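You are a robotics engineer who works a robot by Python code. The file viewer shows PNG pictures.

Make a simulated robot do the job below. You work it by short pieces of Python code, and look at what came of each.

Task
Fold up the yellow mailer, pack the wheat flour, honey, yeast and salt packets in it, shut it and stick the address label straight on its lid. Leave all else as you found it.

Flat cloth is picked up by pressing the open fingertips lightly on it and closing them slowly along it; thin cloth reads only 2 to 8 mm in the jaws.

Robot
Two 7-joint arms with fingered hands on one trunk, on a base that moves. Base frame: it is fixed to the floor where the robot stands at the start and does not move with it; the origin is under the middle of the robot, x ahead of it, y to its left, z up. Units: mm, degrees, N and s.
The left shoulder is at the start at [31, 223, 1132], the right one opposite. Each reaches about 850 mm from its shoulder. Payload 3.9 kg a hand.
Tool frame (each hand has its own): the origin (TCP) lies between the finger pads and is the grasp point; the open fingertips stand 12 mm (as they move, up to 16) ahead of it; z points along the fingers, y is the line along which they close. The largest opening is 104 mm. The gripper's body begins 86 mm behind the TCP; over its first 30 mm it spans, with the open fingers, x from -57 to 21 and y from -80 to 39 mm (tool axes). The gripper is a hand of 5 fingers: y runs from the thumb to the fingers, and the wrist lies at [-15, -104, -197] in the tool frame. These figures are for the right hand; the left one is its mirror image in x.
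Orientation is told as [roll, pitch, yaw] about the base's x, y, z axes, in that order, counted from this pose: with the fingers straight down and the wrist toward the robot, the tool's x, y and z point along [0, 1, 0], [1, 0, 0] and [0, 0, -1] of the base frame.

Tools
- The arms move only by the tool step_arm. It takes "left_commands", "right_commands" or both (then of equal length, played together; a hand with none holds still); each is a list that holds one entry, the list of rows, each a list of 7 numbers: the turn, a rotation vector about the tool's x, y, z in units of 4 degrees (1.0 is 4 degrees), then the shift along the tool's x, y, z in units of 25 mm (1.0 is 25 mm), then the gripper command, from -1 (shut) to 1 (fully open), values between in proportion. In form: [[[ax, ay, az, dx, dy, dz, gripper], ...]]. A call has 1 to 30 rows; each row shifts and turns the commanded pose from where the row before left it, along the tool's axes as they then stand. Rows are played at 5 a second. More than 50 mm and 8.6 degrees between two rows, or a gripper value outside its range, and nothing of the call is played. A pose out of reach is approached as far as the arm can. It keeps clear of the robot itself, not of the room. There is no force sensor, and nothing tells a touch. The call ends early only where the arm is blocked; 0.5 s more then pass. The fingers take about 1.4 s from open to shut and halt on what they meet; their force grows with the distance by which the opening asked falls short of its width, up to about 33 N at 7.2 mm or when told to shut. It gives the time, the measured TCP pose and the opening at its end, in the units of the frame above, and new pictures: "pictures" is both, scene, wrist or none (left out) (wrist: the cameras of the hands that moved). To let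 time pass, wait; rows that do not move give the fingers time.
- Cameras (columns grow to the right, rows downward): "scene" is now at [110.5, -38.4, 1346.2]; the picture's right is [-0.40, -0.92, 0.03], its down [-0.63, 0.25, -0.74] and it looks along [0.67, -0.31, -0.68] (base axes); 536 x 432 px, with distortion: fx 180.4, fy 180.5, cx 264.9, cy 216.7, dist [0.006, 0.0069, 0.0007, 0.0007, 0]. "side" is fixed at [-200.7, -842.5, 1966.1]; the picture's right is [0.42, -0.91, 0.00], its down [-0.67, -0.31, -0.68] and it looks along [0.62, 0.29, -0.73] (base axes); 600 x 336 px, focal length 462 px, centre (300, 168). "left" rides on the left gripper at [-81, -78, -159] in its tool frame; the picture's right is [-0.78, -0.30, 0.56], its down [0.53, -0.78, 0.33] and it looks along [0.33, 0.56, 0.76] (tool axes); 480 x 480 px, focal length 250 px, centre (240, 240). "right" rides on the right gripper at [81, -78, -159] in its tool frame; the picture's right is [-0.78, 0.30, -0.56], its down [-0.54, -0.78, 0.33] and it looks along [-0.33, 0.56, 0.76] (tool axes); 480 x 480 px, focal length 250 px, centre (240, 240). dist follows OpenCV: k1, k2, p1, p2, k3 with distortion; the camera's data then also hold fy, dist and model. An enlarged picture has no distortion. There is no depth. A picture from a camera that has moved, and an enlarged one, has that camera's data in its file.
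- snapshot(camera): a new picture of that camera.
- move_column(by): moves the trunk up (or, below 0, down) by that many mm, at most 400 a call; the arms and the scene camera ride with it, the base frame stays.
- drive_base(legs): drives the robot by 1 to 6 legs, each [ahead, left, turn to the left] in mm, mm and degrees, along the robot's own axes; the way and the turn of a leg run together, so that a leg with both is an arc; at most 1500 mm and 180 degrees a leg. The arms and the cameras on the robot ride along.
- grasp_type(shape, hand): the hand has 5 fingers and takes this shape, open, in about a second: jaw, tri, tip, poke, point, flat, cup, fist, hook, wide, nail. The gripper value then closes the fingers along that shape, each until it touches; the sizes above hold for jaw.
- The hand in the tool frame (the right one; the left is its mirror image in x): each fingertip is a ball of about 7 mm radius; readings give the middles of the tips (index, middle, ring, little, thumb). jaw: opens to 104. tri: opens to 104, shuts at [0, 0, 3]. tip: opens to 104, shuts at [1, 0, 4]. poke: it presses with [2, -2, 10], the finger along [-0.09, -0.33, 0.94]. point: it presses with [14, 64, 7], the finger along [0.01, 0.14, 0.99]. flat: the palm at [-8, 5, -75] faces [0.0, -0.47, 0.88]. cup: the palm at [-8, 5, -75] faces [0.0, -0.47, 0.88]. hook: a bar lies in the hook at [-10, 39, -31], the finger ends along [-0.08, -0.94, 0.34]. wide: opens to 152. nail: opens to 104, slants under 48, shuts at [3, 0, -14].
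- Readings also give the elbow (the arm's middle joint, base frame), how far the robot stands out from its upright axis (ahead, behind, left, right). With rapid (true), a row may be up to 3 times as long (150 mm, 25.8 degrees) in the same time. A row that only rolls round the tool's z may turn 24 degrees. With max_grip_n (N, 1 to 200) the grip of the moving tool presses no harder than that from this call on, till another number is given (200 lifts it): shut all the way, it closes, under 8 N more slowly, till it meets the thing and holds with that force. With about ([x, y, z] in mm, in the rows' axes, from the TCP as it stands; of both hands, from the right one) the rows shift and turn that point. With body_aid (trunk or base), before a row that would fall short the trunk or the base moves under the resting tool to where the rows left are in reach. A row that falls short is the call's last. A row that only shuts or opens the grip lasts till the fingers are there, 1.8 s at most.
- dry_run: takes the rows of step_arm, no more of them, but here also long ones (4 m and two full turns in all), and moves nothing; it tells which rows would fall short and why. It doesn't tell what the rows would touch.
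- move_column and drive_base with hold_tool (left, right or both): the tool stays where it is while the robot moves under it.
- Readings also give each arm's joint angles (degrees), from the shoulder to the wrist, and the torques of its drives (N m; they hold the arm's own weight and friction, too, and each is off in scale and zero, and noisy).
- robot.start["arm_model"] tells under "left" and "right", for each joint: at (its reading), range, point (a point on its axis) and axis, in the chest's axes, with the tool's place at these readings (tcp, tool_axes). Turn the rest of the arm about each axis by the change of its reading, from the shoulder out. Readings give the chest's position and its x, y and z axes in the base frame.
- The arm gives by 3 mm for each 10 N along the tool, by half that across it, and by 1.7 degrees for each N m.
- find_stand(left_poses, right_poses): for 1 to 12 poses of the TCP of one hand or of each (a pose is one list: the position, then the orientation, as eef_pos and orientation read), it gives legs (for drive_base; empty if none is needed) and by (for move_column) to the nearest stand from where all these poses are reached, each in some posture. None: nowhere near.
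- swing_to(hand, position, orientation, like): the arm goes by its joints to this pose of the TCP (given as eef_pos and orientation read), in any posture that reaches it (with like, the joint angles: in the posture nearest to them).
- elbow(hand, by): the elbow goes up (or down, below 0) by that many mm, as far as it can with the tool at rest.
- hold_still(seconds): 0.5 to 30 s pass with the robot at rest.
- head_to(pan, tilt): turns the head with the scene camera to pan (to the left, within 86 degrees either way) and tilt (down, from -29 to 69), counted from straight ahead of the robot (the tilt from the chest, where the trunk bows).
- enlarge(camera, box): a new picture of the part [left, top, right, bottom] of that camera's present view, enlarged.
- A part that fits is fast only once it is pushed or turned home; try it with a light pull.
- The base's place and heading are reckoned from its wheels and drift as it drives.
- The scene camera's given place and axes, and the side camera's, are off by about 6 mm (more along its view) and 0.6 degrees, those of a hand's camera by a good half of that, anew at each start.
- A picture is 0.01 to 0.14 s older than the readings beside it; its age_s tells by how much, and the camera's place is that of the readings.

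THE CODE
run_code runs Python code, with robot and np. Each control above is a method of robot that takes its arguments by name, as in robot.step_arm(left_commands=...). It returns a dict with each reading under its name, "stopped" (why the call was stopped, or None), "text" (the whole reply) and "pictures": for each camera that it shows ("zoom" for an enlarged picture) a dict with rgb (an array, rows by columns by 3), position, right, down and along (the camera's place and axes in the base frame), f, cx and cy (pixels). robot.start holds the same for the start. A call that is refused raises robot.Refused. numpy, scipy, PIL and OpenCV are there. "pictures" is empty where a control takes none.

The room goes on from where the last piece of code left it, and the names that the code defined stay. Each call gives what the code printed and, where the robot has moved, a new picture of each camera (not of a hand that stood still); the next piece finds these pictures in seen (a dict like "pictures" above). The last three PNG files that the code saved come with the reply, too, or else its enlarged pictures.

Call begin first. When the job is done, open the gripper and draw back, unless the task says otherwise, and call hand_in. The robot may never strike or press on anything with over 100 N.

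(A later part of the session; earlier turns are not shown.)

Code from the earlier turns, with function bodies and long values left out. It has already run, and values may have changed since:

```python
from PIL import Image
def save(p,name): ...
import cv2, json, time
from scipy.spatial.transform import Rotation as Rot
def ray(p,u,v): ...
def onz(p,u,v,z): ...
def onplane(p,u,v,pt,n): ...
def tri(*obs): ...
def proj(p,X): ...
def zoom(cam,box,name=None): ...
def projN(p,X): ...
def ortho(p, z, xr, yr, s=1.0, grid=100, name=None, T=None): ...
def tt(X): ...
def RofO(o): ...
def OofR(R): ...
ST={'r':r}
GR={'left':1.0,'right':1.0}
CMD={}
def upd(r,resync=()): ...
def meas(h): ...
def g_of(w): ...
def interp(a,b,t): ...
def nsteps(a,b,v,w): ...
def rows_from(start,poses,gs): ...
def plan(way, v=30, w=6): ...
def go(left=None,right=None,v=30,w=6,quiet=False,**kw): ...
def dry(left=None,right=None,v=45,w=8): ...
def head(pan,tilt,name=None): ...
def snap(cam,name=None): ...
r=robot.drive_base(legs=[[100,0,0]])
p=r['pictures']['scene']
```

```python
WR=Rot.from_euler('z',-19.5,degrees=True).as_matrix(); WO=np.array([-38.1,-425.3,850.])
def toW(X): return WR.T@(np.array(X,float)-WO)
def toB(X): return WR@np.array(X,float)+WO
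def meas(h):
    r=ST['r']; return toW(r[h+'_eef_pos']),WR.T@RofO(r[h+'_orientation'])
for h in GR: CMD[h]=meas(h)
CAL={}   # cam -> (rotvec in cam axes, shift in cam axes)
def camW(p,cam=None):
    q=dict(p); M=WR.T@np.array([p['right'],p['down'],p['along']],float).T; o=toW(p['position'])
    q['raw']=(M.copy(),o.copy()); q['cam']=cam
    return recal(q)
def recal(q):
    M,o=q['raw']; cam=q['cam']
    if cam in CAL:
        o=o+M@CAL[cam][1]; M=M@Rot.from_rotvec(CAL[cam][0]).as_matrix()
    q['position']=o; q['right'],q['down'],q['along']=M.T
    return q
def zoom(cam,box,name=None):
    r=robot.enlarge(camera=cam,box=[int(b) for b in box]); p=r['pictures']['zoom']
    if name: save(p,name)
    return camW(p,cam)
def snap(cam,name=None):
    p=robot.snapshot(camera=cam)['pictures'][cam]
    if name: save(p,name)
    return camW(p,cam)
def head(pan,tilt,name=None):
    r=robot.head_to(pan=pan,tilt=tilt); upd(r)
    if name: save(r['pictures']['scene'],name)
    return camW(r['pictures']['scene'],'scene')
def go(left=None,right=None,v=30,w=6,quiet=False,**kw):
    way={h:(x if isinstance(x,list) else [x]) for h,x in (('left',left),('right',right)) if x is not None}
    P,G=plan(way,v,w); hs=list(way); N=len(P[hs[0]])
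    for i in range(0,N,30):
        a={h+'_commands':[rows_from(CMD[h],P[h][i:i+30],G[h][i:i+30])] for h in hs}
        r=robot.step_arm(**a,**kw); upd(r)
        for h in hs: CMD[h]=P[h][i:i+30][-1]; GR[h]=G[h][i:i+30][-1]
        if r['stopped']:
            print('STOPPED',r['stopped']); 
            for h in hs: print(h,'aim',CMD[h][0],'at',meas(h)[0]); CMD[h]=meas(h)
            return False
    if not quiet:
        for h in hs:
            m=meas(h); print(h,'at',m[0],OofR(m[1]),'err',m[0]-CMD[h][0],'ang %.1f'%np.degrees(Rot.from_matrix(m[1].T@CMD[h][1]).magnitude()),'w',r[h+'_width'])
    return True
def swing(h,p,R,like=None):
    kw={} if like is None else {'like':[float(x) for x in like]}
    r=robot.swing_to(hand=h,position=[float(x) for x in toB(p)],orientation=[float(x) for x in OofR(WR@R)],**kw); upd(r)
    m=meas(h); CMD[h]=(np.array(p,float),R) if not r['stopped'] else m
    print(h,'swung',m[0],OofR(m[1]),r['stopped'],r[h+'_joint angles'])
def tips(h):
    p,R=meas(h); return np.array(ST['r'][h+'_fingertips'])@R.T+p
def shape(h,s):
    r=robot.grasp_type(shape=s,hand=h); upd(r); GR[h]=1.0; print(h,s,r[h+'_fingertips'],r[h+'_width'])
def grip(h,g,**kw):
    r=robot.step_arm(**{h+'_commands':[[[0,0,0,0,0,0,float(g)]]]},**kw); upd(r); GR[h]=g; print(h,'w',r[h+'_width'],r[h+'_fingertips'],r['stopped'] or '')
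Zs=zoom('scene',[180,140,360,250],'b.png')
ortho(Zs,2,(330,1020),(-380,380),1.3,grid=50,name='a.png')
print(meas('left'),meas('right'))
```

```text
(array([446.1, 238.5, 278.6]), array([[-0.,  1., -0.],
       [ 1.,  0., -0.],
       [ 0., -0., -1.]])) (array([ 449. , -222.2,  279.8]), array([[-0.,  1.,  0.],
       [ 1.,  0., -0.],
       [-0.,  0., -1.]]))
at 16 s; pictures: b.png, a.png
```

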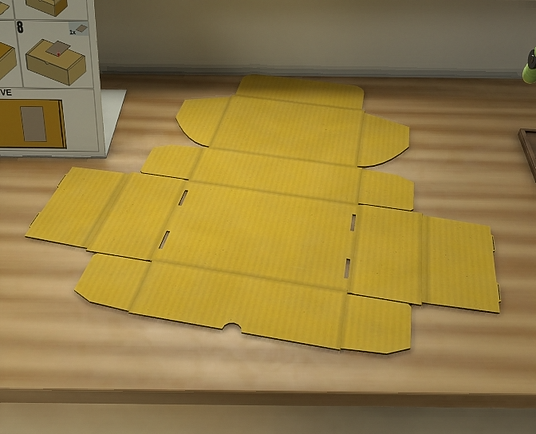

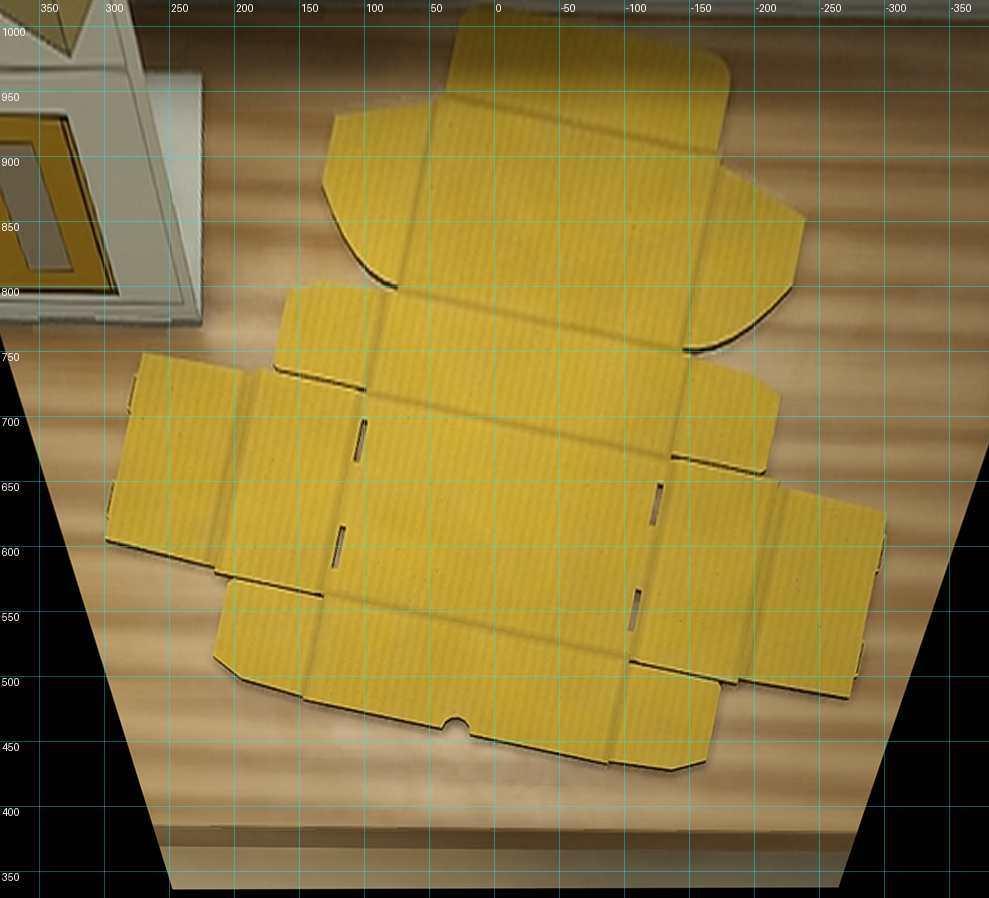

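```python
swing('right',[450,-230,280],RofO([0,0,0]),like=ST['r']['left_joint angles'])
go(left=([500,170,180],RofO([0,0,0])),right=([500,-190,180],RofO([0,0,0])))
VIEWS=[]
def grab(cams=('left','right')):
    for c in cams: VIEWS.append(snap(c))
grab()
print(ST['r']['text'])
```

```text
right swung [ 449.7 -229.7  278.3] [-0.1  0.   0.1] None [100.5, 54.1, -56.8, 115.4, 76.8, -103.9, 54.6]
left at [502.1 168.4 179.6] [0.1 0.3 0.3] err [ 2.1 -1.6 -0.4] ang 0.4 w 103.6
right at [ 500.4 -190.4  178. ] [ 0.1  0.2 -0. ] err [ 0.4 -0.4 -2. ] ang 0.2 w 103.5
time: 21.4
left_eef_pos: [491.4, -434.2, 1029.6]
left_orientation: [0.1, 0.3, -19.2]
left_width: 103.6
left_shape: jaw
left_fingertips: [[-5.6, 57.6, 3.5], [10.3, 59.2, 3.5], [27.4, 59.7, 0.2], [43.6, 56.6, -18.6], [0.7, -59.4, 1.6]]
left_joint angles: [89.1, 43.3, -65.2, 113.0, 60.4, -95.4, 61.6]
left_joint torques: [14.85, -1.17, 4.17, 1.46, -0.69, 0.52, 0.17]
left_elbow: [370.2, -108.7, 1117.5]
right_eef_pos: [370.0, -771.8, 1028.0]
right_orientation: [0.1, 0.2, -19.5]
right_width: 103.5
right_shape: jaw
right_fingertips: [[6.0, 57.9, 3.2], [-10.3, 58.5, 3.5], [-27.7, 58.7, 0.7], [-42.6, 57.2, -18.9], [-0.2, -58.2, 2.2]]
right_joint angles: [88.4, 49.3, -64.5, 114.6, 62.2, -92.9, 58.5]
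right_joint torques: [13.2, 1.49, 6.63, 0.17, -0.73, 0.54, 0.05]
right_elbow: [55.9, -941.9, 1116.1]
left joints allow a turn about the tool's z of: [200.0, -140.0]
right joints allow a turn about the tool's z of: [140.0, -200.0]
trunk travel left (down, up): [-250.0, 141.0]
robot x, y, heading: [-38.1, -425.2, -19.5]
stands out: [580.0, 393.0, 508.0, 534.0]
chest position: [-43.1, -419.7, 1133.9]
chest axes: [[0.9414, -0.3289, -0.0751], [0.3298, 0.9441, 0.0002], [0.0708, -0.025, 0.9972]]
head pan, tilt: [-0.1, 45.0]
at 21 s; pictures: scene, right, left, side
```

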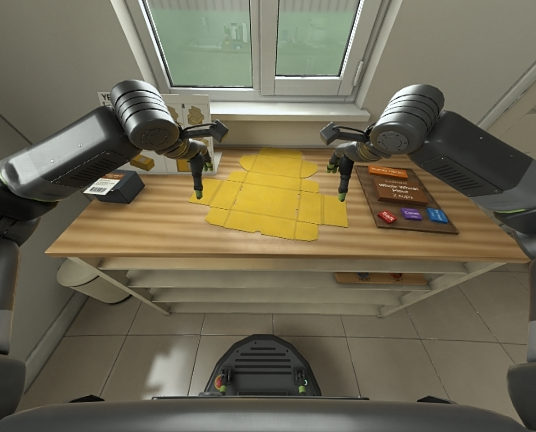

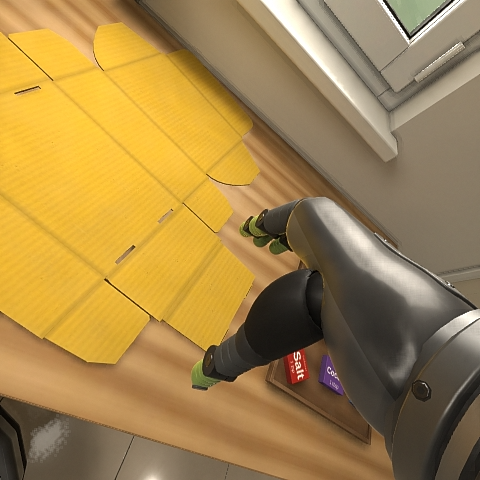

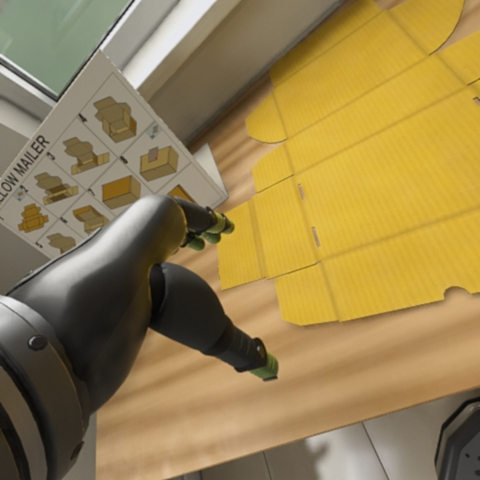

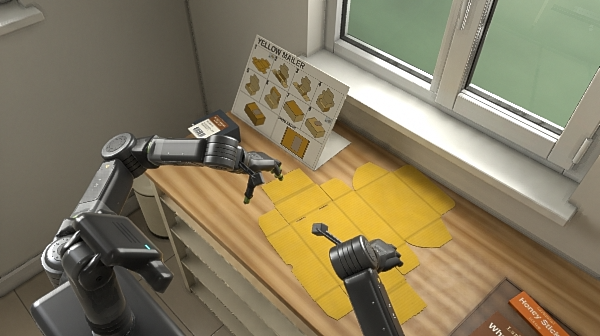

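```python
for (pl,ol,pr,orr) in [([560,200,150],[0,0,-45],[560,-200,150],[0,0,45]),
                       ([680,170,200],[0,0,-85],[640,-190,200],[0,0,85]),
                       ([480,170,120],[0,-20,-30],[460,-170,120],[0,-20,30]),
                       ([560,200,260],[0,10,-10],[560,-200,260],[0,10,10])]:
    go(left=(pl,RofO(ol)),right=(pr,RofO(orr))); robot.hold_still(seconds=0.5); grab()
    print(ST['r']['left_joint angles'],ST['r']['right_joint angles'])
def montage(ps,name,cols=4,sc=0.7):
    ims=[Image.fromarray(np.asarray(p['rgb']).astype(np.uint8)) if isinstance(p,dict) else p for p in ps]
    w=int(max(i.width for i in ims)*sc);h=int(max(i.height for i in ims)*sc)
    M=Image.new('RGB',(w*min(cols,len(ims)),h*((len(ims)+cols-1)//cols)))
    for k,i in enumerate(ims): M.paste(i.resize((int(i.width*sc),int(i.height*sc)),Image.LANCZOS),((k%cols)*w,(k//cols)*h))
    M.save(name)
montage(VIEWS[2:],'a.png')
```

```text
left at [562.5 198.6 149.5] [ -0.    0.2 -44.9] err [ 2.5 -1.4 -0.5] ang 0.2 w 103.6
right at [ 559.7 -199.7  149.3] [ 0.   0.1 45.1] err [-0.3  0.3 -0.7] ang 0.1 w 103.5
[83.1, 45.8, -61.3, 89.7, 84.5, -73.7, -4.6] [83.0, 48.1, -61.4, 90.5, 85.8, -73.2, -5.7]
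left at [660.7 176.6 189.9] [ -0.1   0.2 -77.1] err [-19.3   6.6 -10.1] ang 7.9 w 103.6
right at [ 628.3 -191.7  192.5] [ 0.   0.1 79.3] err [-11.7  -1.7  -7.5] ang 5.7 w 103.5
[102.4, 9.5, -67.0, 11.0, 103.2, -92.0, -72.1] [94.7, 24.9, -58.5, 41.6, 99.0, -93.4, -59.7]
left at [459.2 148.6 108.4] [ -0.1 -19.9 -22.2] err [-20.8 -21.4 -11.6] ang 7.8 w 103.6
right at [ 450.8 -155.8  112.8] [  0.2 -20.1  24.1] err [-9.2 14.2 -7.2] ang 5.8 w 103.5
[62.2, 57.7, -58.6, 134.3, 37.0, -65.9, 52.7] [61.6, 63.7, -57.8, 135.8, 40.5, -60.6, 50.6]
left at [534.5 188.5 250.9] [ 0.2 10.5 -2.3] err [-25.5 -11.5  -9.1] ang 7.7 w 103.6
right at [ 547.3 -192.7  252.9] [-0.  10.4  4.4] err [-12.7   7.3  -7.1] ang 5.6 w 103.5
[96.1, 35.4, -58.8, 90.3, 70.0, -104.7, 44.2] [96.3, 36.6, -58.6, 87.3, 70.6, -103.0, 39.2]
at 32 s; pictures: scene, right, left, side, a.png
```

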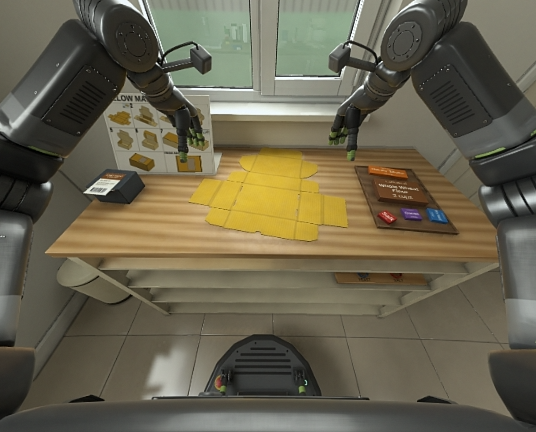

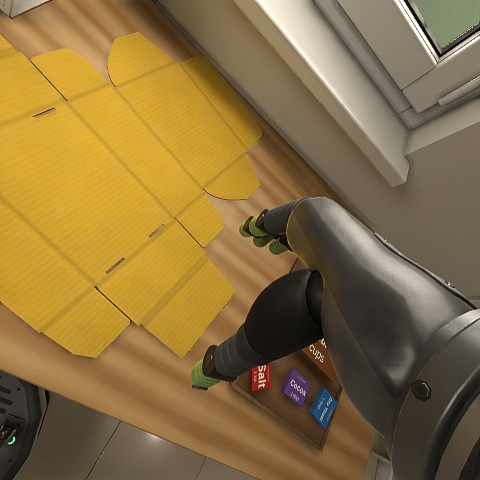

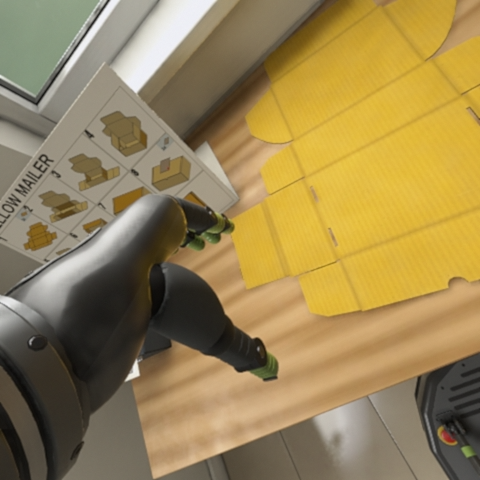

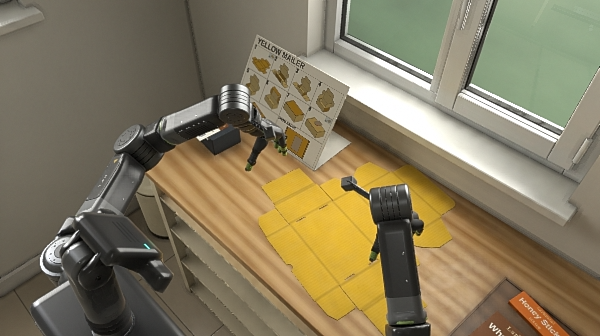

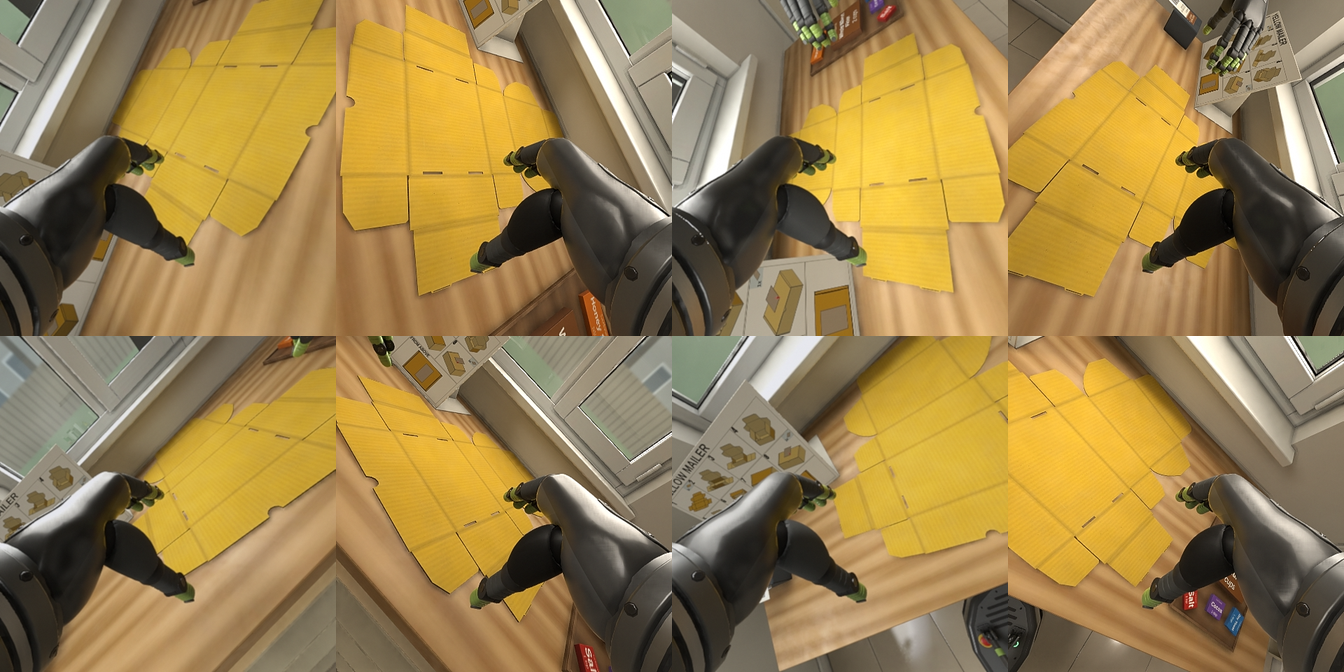

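```python
upd(robot.hold_still(seconds=0.5),('left','right'))
def notes(r):
    keys=[k for k in r if k not in('text','pictures','stopped')]
    return [l for l in r['text'].split('\n') if not any(l.startswith(k+':') for k in keys if k.startswith(('left_','right_','time','trunk','robot x','stands','chest','head','left joints','right joints')))]
class Halt(Exception): pass
def go(left=None,right=None,v=30,w=6,quiet=False,check=True,**kw):
    way={h:(x if isinstance(x,list) else [x]) for h,x in (('left',left),('right',right)) if x is not None}
    P,G=plan(way,v,w); hs=list(way); N=len(P[hs[0]])
    for i in range(0,N,30):
        a={h+'_commands':[rows_from(CMD[h],P[h][i:i+30],G[h][i:i+30])] for h in hs}
        if check:
            d=robot.dry_run(**a)
            if not d['text'].startswith('every row is in reach'):
                print(d['text']); raise Halt('not in reach')
        r=robot.step_arm(**a,**kw); upd(r)
        for h in hs: CMD[h]=P[h][i:i+30][-1]; GR[h]=G[h][i:i+30][-1]
        n=notes(r)
        if n: print('NOTE',n)
        if r['stopped'] or any('short' in x for x in n):
            print('STOPPED',r['stopped']); 
            for h in hs: print(h,'aim',CMD[h][0],'at',meas(h)[0]); CMD[h]=meas(h)
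            raise Halt('stopped')
    if not quiet:
        for h in hs:
            m=meas(h); print(h,'at',m[0],OofR(m[1]),'err',m[0]-CMD[h][0],'ang %.1f'%np.degrees(Rot.from_matrix(m[1].T@CMD[h][1]).magnitude()),'w',r[h+'_width'])
    return True
SV=[zoom('scene',[180,140,280,245]),zoom('scene',[255,140,355,245])]
ims=[ortho(p,2,(400,1020),(-330,330),0.8,grid=50) for p in VIEWS[:8]]
montage(ims,'a.png',cols=4,sc=0.8)
```

```text
at 33 s; pictures: scene, side, a.png
```

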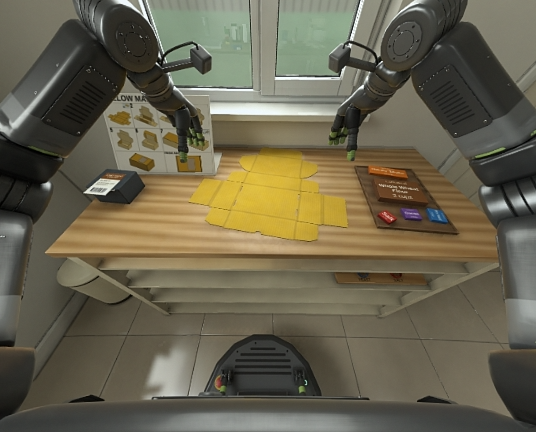

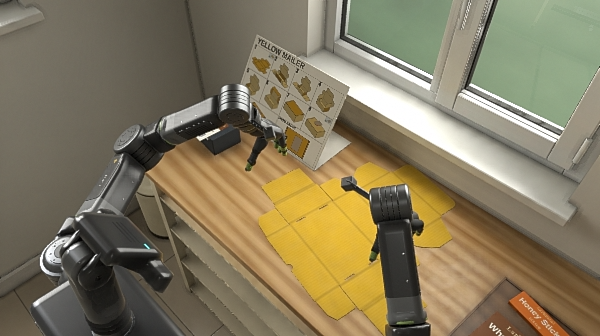

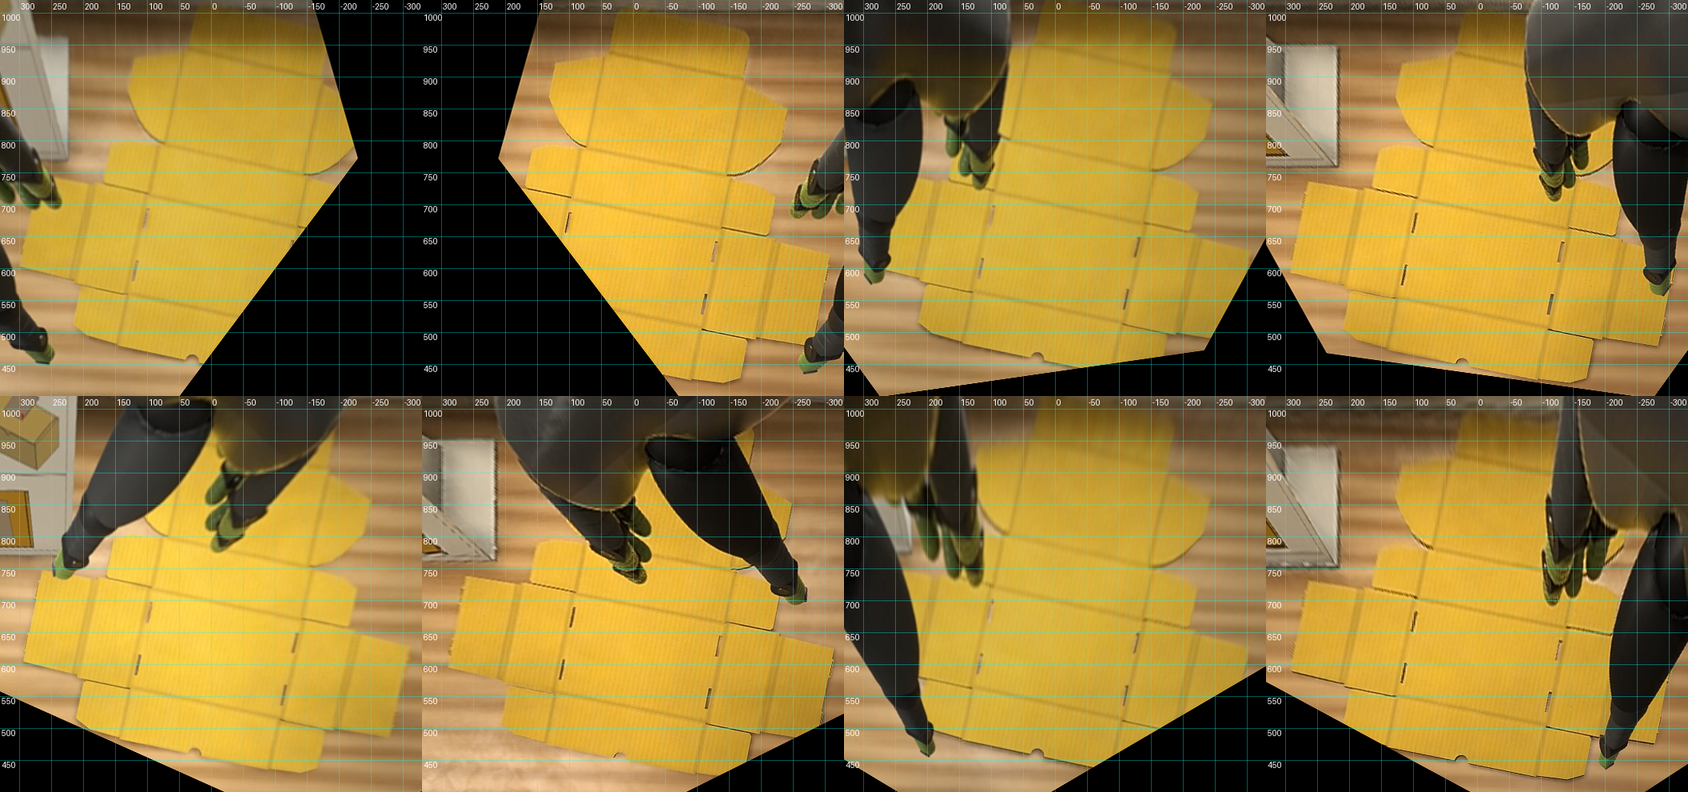

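```python
from scipy.optimize import least_squares
FE=np.array([[270,749],[299,605],[216,515],[201,574],[30,465],[-135,429],[-163,435],[-174,493],[-273,484],[-302,622],[-220,715],[-208,657],[-239,853],[-170,895],[123,931],[75,800],[170,738],[-147,752],[103,682],[120,599],[-125,632],[-108,551],[42,943],[158,795]],float)
def patch(p,c,half,z=2,s=2):
    I=np.asarray(ortho(p,z,(c[0]-half,c[0]+half),(c[1]-half,c[1]+half),s,grid=0)).astype(np.float32)
    return I
def yel(I): return (I[...,1]-I[...,2])
ALL=VIEWS+SV
def valid(I):
    L=I.mean(-1); dark=(I[...,0]-I[...,2]<15)
    return dark.mean()<0.015
OBS=[]
for k,c in enumerate(FE):
    ref=None
    for j in (5,3,1,9):
        I=patch(ALL[j],c,32)
        if valid(I): ref=j;break
    if ref is None: continue
    T=yel(patch(ALL[ref],c,18))
    for j,p in enumerate(ALL):
        I=patch(p,c,36)
        if not valid(I): continue
        M=cv2.matchTemplate(yel(I),T,cv2.TM_CCOEFF_NORMED); _,mx,_,(x,y)=cv2.minMaxLoc(M)
        if mx<0.7 or x in(0,M.shape[1]-1) or y in (0,M.shape[0]-1): continue
        dx=(M[y,x-1]-M[y,x+1])/(2*(M[y,x-1]-2*M[y,x]+M[y,x+1])); dy=(M[y-1,x]-M[y+1,x])/(2*(M[y-1,x]-2*M[y,x]+M[y+1,x]))
        X=np.array([c[0]-(y+dy-36)/2,c[1]-(x+dx-36)/2,2]); OBS.append((j,k,proj(p,X)))
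print(len(OBS))
cams=['left','right','scene']
def res(x,show=False):
    for i,c in enumerate(cams): CAL[c]=(x[6*i:6*i+3]/1000,x[6*i+3:6*i+6])
    z0=x[18]; F=x[19:].reshape(-1,3); qs=[recal(dict(p)) for p in ALL]; out=[]
    for j,k,uv in OBS:
        q=qs[j]; X=F[k]+[0,0,z0]; out+=list((proj(q,X)-uv)*np.linalg.norm(X-q['position'])/q['f']/0.7)
    if show: print('rms mm',np.sqrt(np.mean(np.square(out)))*0.7)
    for i,c in enumerate(cams):
        k=1 if c=='scene' else 0.6; out+=list(x[6*i:6*i+3]/(7*k))+list(x[6*i+3:6*i+6]/(5*k))
    out+=list(F[:,2]/3)+list((F[:,:2]-FE).ravel()/50)
    return np.array(out)
x0=np.r_[np.zeros(18),2,np.c_[FE,np.zeros(len(FE))].ravel()]
res(x0,True)
sol=least_squares(res,x0,loss='soft_l1'); res(sol.x,True)
print(sol.x[:18].reshape(3,6),sol.x[18]); F=sol.x[19:].reshape(-1,3)+[0,0,sol.x[18]]; print(F)
```

```text
0
numpy/_core/fromnumeric.py:3860: RuntimeWarning: Mean of empty slice.
  return _methods._mean(a, axis=axis, dtype=dtype,
numpy/_core/_methods.py:144: RuntimeWarning: invalid value encountered in scalar divide
  ret = ret.dtype.type(ret / rcount)
rms mm nan
rms mm nan
[[0. 0. 0. 0. 0. 0.]
 [0. 0. 0. 0. 0. 0.]
 [0. 0. 0. 0. 0. 0.]] 2.0
[[ 270.  749.    2.]
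 [ 299.  605.    2.]
 [ 216.  515.    2.]
 [ 201.  574.    2.]
 [  30.  465.    2.]
 [-135.  429.    2.]
 [-163.  435.    2.]
 [-174.  493.    2.]
 [-273.  484.    2.]
 [-302.  622.    2.]
 [-220.  715.    2.]
 [-208.  657.    2.]
 [-239.  853.    2.]
 [-170.  895.    2.]
 [ 123.  931.    2.]
 [  75.  800.    2.]
 [ 170.  738.    2.]
 [-147.  752.    2.]
 [ 103.  682.    2.]
 [ 120.  599.    2.]
 [-125.  632.    2.]
 [-108.  551.    2.]
 [  42.  943.    2.]
 [ 158.  795.    2.]]
at 33 s; pictures: none, as the robot has not moved
```

```python
I=patch(ALL[5],FE[1],32); print(I.shape,I.mean((0,1)),valid(I))
T=yel(patch(ALL[5],FE[1],18)); I=patch(ALL[3],FE[1],36); print(valid(I))
M=cv2.matchTemplate(yel(I),T,cv2.TM_CCOEFF_NORMED); print(cv2.minMaxLoc(M),M.shape,T.shape)
```

```text
(128, 128, 3) [0. 0. 0.] False
False
(1.0, 1.0, (0, 0), (0, 0)) (73, 73) (72, 72)
at 33 s; pictures: none, as the robot has not moved
```

```python
FE=FE[:,::-1].copy(); CAL.clear()
OBS=[]
for k,c in enumerate(FE):
    ref=None
    for j in (5,3,1,9):
        I=patch(ALL[j],c,32)
        if valid(I): ref=j;break
    if ref is None: continue
    T=yel(patch(ALL[ref],c,18))
    for j,p in enumerate(ALL):
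        I=patch(p,c,36)
        if not valid(I): continue
        M=cv2.matchTemplate(yel(I),T,cv2.TM_CCOEFF_NORMED); _,mx,_,(x,y)=cv2.minMaxLoc(M)
        if mx<0.7 or x in(0,M.shape[1]-1) or y in (0,M.shape[0]-1): continue
        dx=(M[y,x-1]-M[y,x+1])/(2*(M[y,x-1]-2*M[y,x]+M[y,x+1])); dy=(M[y-1,x]-M[y+1,x])/(2*(M[y-1,x]-2*M[y,x]+M[y+1,x]))
        X=np.array([c[0]-(y+dy-36)/2,c[1]-(x+dx-36)/2,2]); OBS.append((j,k,proj(p,X)))
print(len(OBS))
x0=np.r_[np.zeros(18),2,np.c_[FE,np.zeros(len(FE))].ravel()]
res(x0,True)
sol=least_squares(res,x0,loss='soft_l1'); rr=res(sol.x,True)
print(sol.x[:18].reshape(3,6),sol.x[18]); F=sol.x[19:].reshape(-1,3)+[0,0,sol.x[18]]; print(F)
e=rr[:2*len(OBS)].reshape(-1,2)*0.7
for j in range(len(ALL)):
    m=np.array([o[0]==j for o in OBS]); print(j,m.sum(),e[m].mean(0),e[m].std(0))
```

```text
156
rms mm 5.669663647199913
rms mm 0.6609598251591391
[[-2.7  7.9 -6.9 -0.2 -0.9 -2.8]
 [ 0.8  3.6  3.2  1.8 -2.5  3.1]
 [-0.5  4.8 -6.4  0.4  1.7 -5.2]] 3.097332063832851
[[ 751.9  273.9    3.7]
 [ 609.   303.8    3.5]
 [ 518.6  221.5    2.8]
 [ 577.6  207.     2.6]
 [ 467.8   35.3    2.5]
 [ 434.3 -135.9    3.1]
 [ 440.1 -163.6    3. ]
 [ 495.1 -168.9    2.2]
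 [ 488.3 -269.8    3. ]
 [ 623.  -296.7    3.1]
 [ 718.9 -221.8    3.4]
 [ 659.1 -203.1    2.4]
 [ 856.1 -241.7    3.9]
 [ 895.  -170.     3.1]
 [ 935.4  123.1    4.2]
 [ 805.9   76.8    2.9]
 [ 741.2  174.5    3.4]
 [ 755.5 -149.6    3. ]
 [ 684.8  107.5    2.9]
 [ 602.4  125.     3. ]
 [ 634.1 -120.1    2.9]
 [ 553.1 -103.     2.8]
 [ 947.8   43.     3.9]
 [ 798.1  161.7    3.2]]
0 10 [-1.3 -0.5] [0.3 0.3]
1 14 [-0.5  0.4] [0.2 0.3]
2 12 [0.5 0.1] [0.2 0.2]
3 13 [-0.   0.1] [0.2 0.3]
4 17 [-0.1  0.1] [0.3 0.2]
5 14 [-0.4 -0.2] [0.3 0.2]
6 10 [-0.  -0.1] [0.4 0.2]
7 15 [1.7 0.6] [0.6 0.4]
8 11 [0.2 0.2] [0.2 0.3]
9 16 [ 0.1 -1. ] [0.5 0.8]
10 12 [0. 0.] [0.2 0.3]
11 12 [-0. -0.] [0.2 0.2]
at 33 s; pictures: none, as the robot has not moved
```

```python
ALL=[recal(p) for p in ALL]
sl=F[18:22]; c=sl.mean(0); print(c)
d=(sl[0]+sl[1]-sl[2]-sl[3]); print(np.degrees(np.arctan2(-d[0],d[1])))
d=(F[0]+F[1]-F[8]-F[9]); yaw=np.degrees(np.arctan2(-d[0],d[1])); print(yaw)
def Rz(a): return Rot.from_euler('z',a,degrees=True).as_matrix()
def Ry(a): return Rot.from_euler('y',a,degrees=True).as_matrix()
def Rx(a): return Rot.from_euler('x',a,degrees=True).as_matrix()
BT=(Rz(yaw),np.array([c[0],c[1],0]))
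SV2=[zoom('scene',[180,165,270,245]),zoom('scene',[260,165,350,245]),zoom('scene',[220,140,330,200])]
ortho(ALL[5],3,(-180,180),(-310,310),2.4,grid=20,name='a.png',T=BT)
ortho(ALL[1],3,(60,410),(-220,220),2.4,grid=20,name='b.png',T=BT)
ortho(SV2[1],3,(-180,180),(-310,0),3,grid=20,name='c.png',T=BT)
```

```text
[618.6   2.3   2.9]
-12.373970885987731
-12.307509012671005
at 33 s; pictures: a.png, b.png, c.png
```

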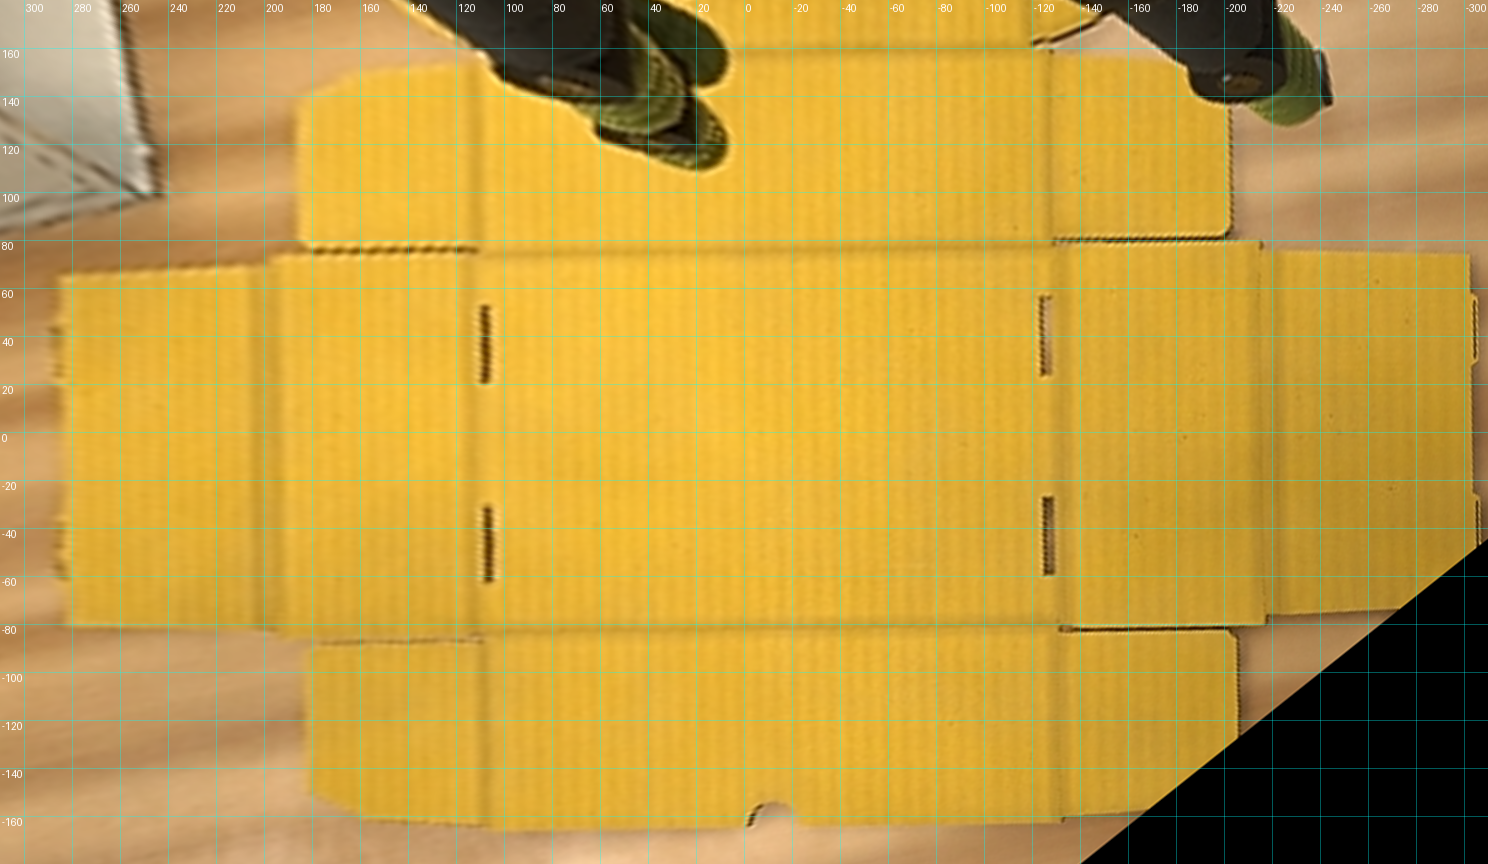

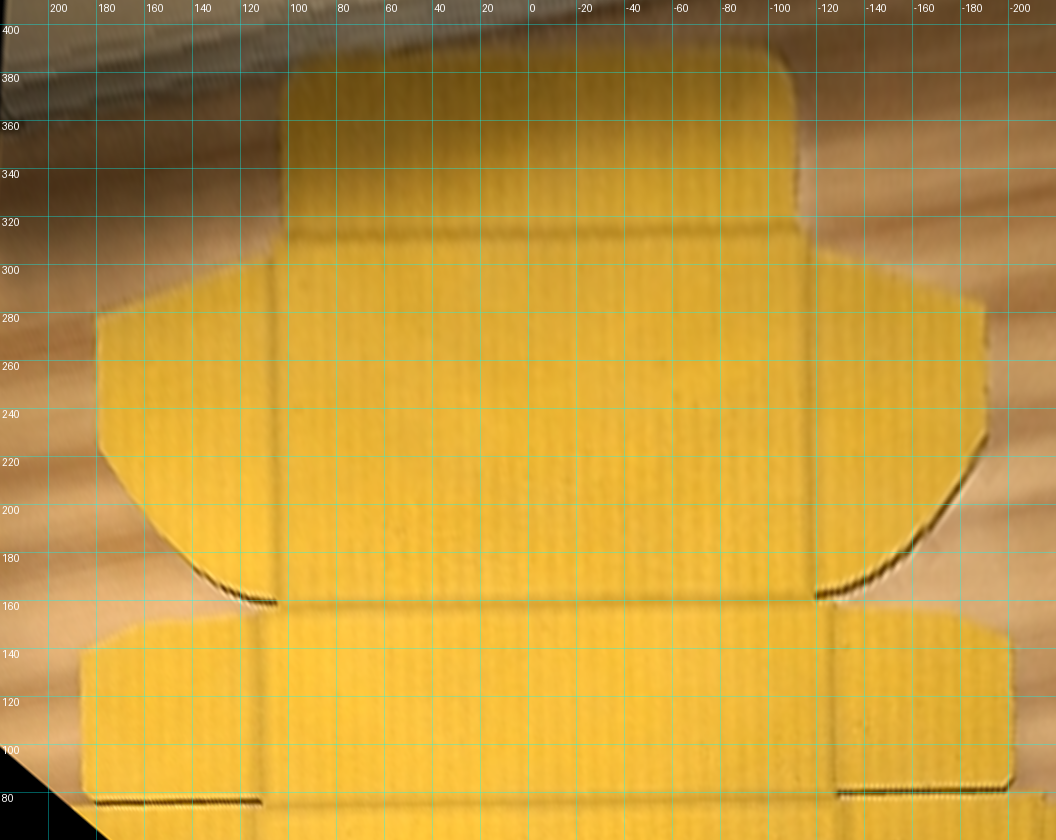

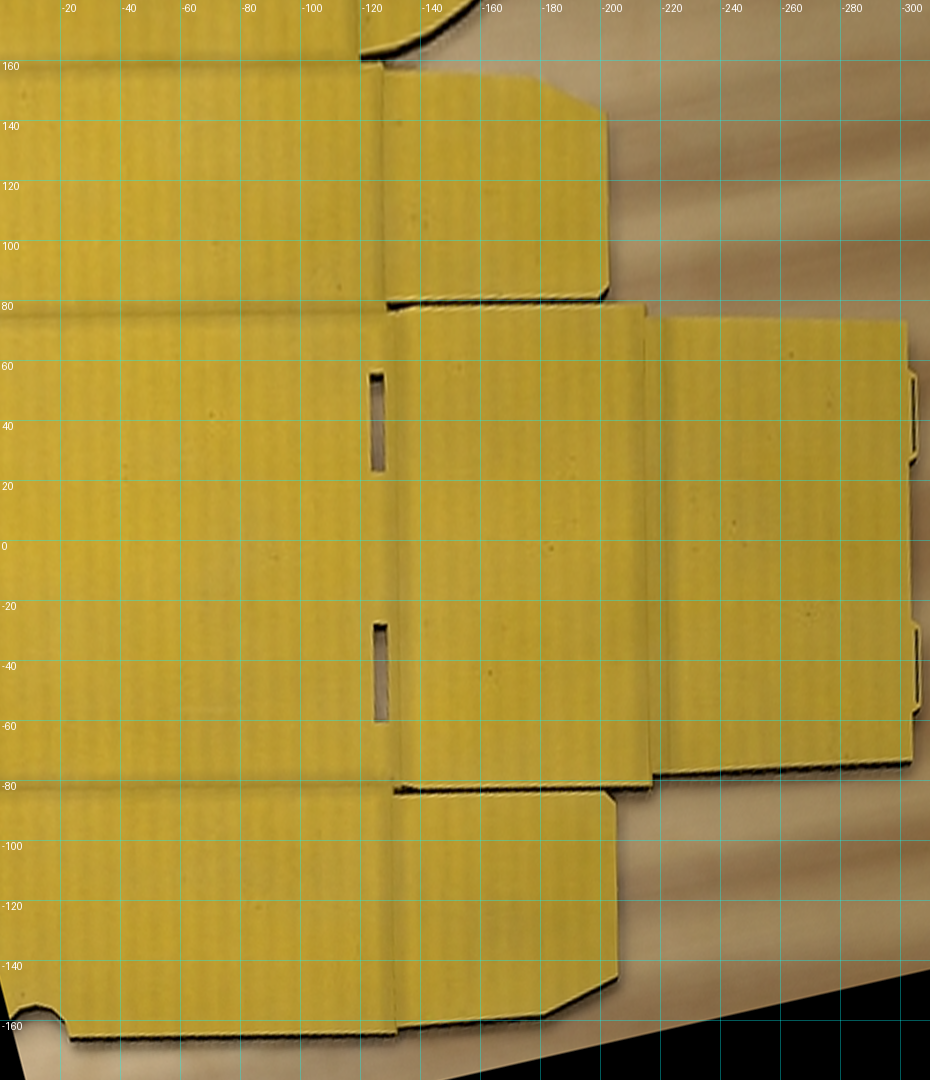

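```python
BT=(Rz(-11.4),BT[0]@np.array([-2.3,-9.3,0])+BT[1]); print(BT[1])
go(left=([430,260,250],RofO([0,0,-20])),right=([480,-40,260],RofO([0,0,60])))
head(0,30)
def zoomat(cam,X,size,name=None):
    p=snap(cam); uv=proj(p,X); h=size/2*p['f']/((np.array(X)-p['position'])@p['along'])
    H,Wd=p['rgb'].shape[:2]
    b=[max(0,uv[0]-h),max(0,uv[1]-h),min(Wd,uv[0]+h),min(H,uv[1]+h)]
    return zoom(cam,b,name)
HP=[]
for s,g in [('nail',1),('nail',-0.1),('nail',-0.6),('nail',-1)]:
    if g==1: shape('right',s)
    else: grip('right',g)
    HP.append(zoomat('scene',CMD['right'][0]+[0,-20,50],220)); HP.append(zoom('right',[150,160,400,410]))
montage(HP,'a.png',cols=4,sc=0.8)
```

```text
[614.4  -6.3   0. ]
left at [429.1 259.1 250.1] [ -0.1   0.2 -19.7] err [-0.9 -0.9  0.1] ang 0.4 w 103.6
right at [481.2 -40.8 258.8] [-0.1 -0.1 59.9] err [ 1.2 -0.8 -1.2] ang 0.2 w 103.5
right nail [[0.3, 58.3, 1.8], [-9.0, -3.5, -46.2], [-25.0, -7.0, -52.3], [-37.1, -8.8, -57.8], [-0.2, -58.2, 2.2]] 103.5
right w 46.5 [[0.3, 30.6, -13.9], [-9.6, -4.3, -46.8], [-25.6, -6.8, -55.4], [-36.4, -7.9, -62.4], [1.7, -30.3, -13.7]] 
right w 20.8 [[3.0, 16.1, -13.2], [-9.6, -4.3, -46.8], [-25.6, -6.8, -55.4], [-36.6, -9.0, -61.8], [3.4, -17.1, -14.6]] 
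right w 0.0 [[4.0, 4.3, -12.2], [-7.9, -3.9, -48.5], [-24.8, -7.6, -56.1], [-36.7, -8.2, -61.8], [2.1, -6.8, -14.9]]
at 43 s; pictures: scene, right, left, side, a.png
```

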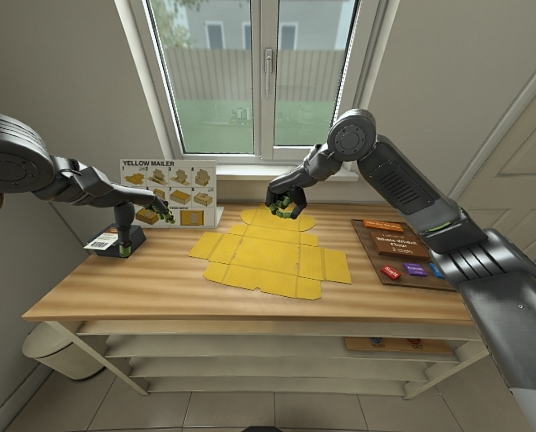

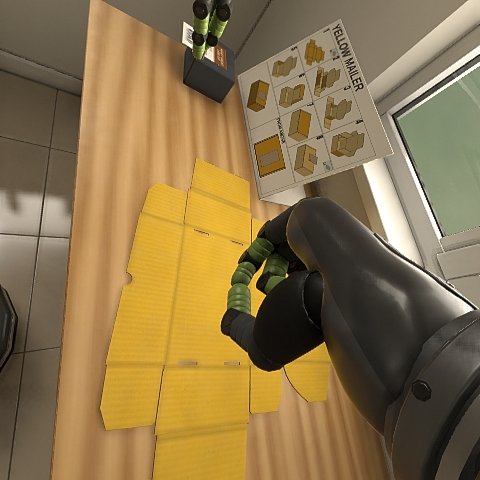

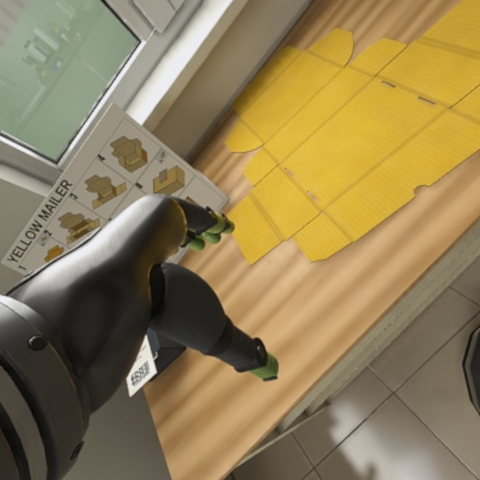

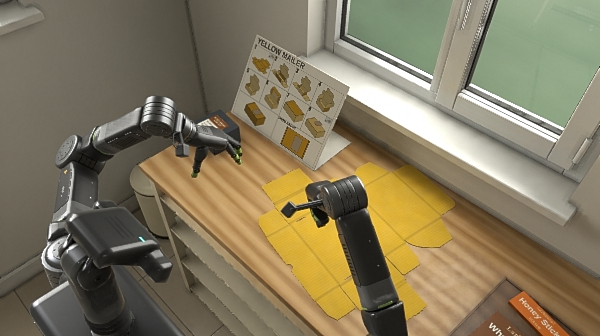

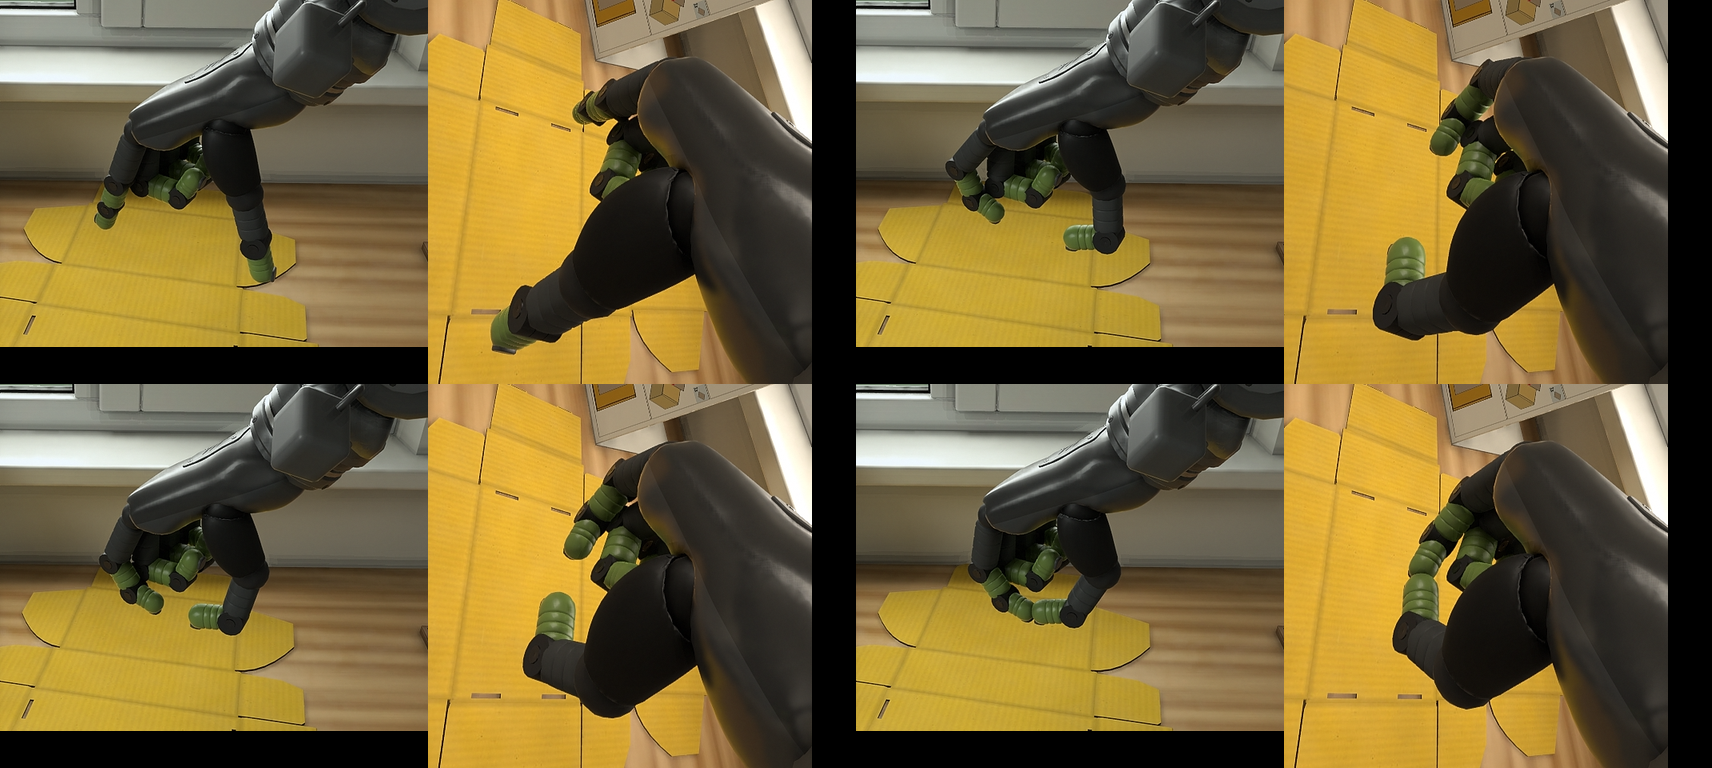

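```python
go(right=([440,-80,400],RofO([0,0,70])))
head(0,10)
HP=[]
for g in (-0.1,-0.6,1):
    grip('right',g)
    t=tips('right')
    HP.append(zoomat('scene',(t[0]+t[4])/2+[0,0,25],150))
print(snap('scene')['position'])
montage(HP,'a.png',cols=3,sc=1)
```

```text
right at [439.3 -78.2 401. ] [-0.1  0.  69.7] err [-0.7  1.8  1. ] ang 0.3 w 0.0
right w 48.8 [[0.6, 32.2, -13.2], [-8.9, -3.0, -48.4], [-25.1, -6.9, -55.5], [-35.7, -7.3, -61.3], [0.5, -31.0, -14.3]] 
right w 19.8 [[2.3, 16.7, -13.0], [-7.7, -4.1, -46.4], [-24.9, -6.6, -55.4], [-35.7, -7.3, -61.3], [3.2, -17.6, -14.6]] 
right w 103.8 [[-0.6, 59.9, 1.4], [-8.8, -4.3, -46.6], [-24.9, -6.6, -55.4], [-35.7, -7.3, -61.3], [0.5, -58.6, 2.2]] 
[124.1   5.4 543.8]
at 51 s; pictures: scene, right, side, a.png
```

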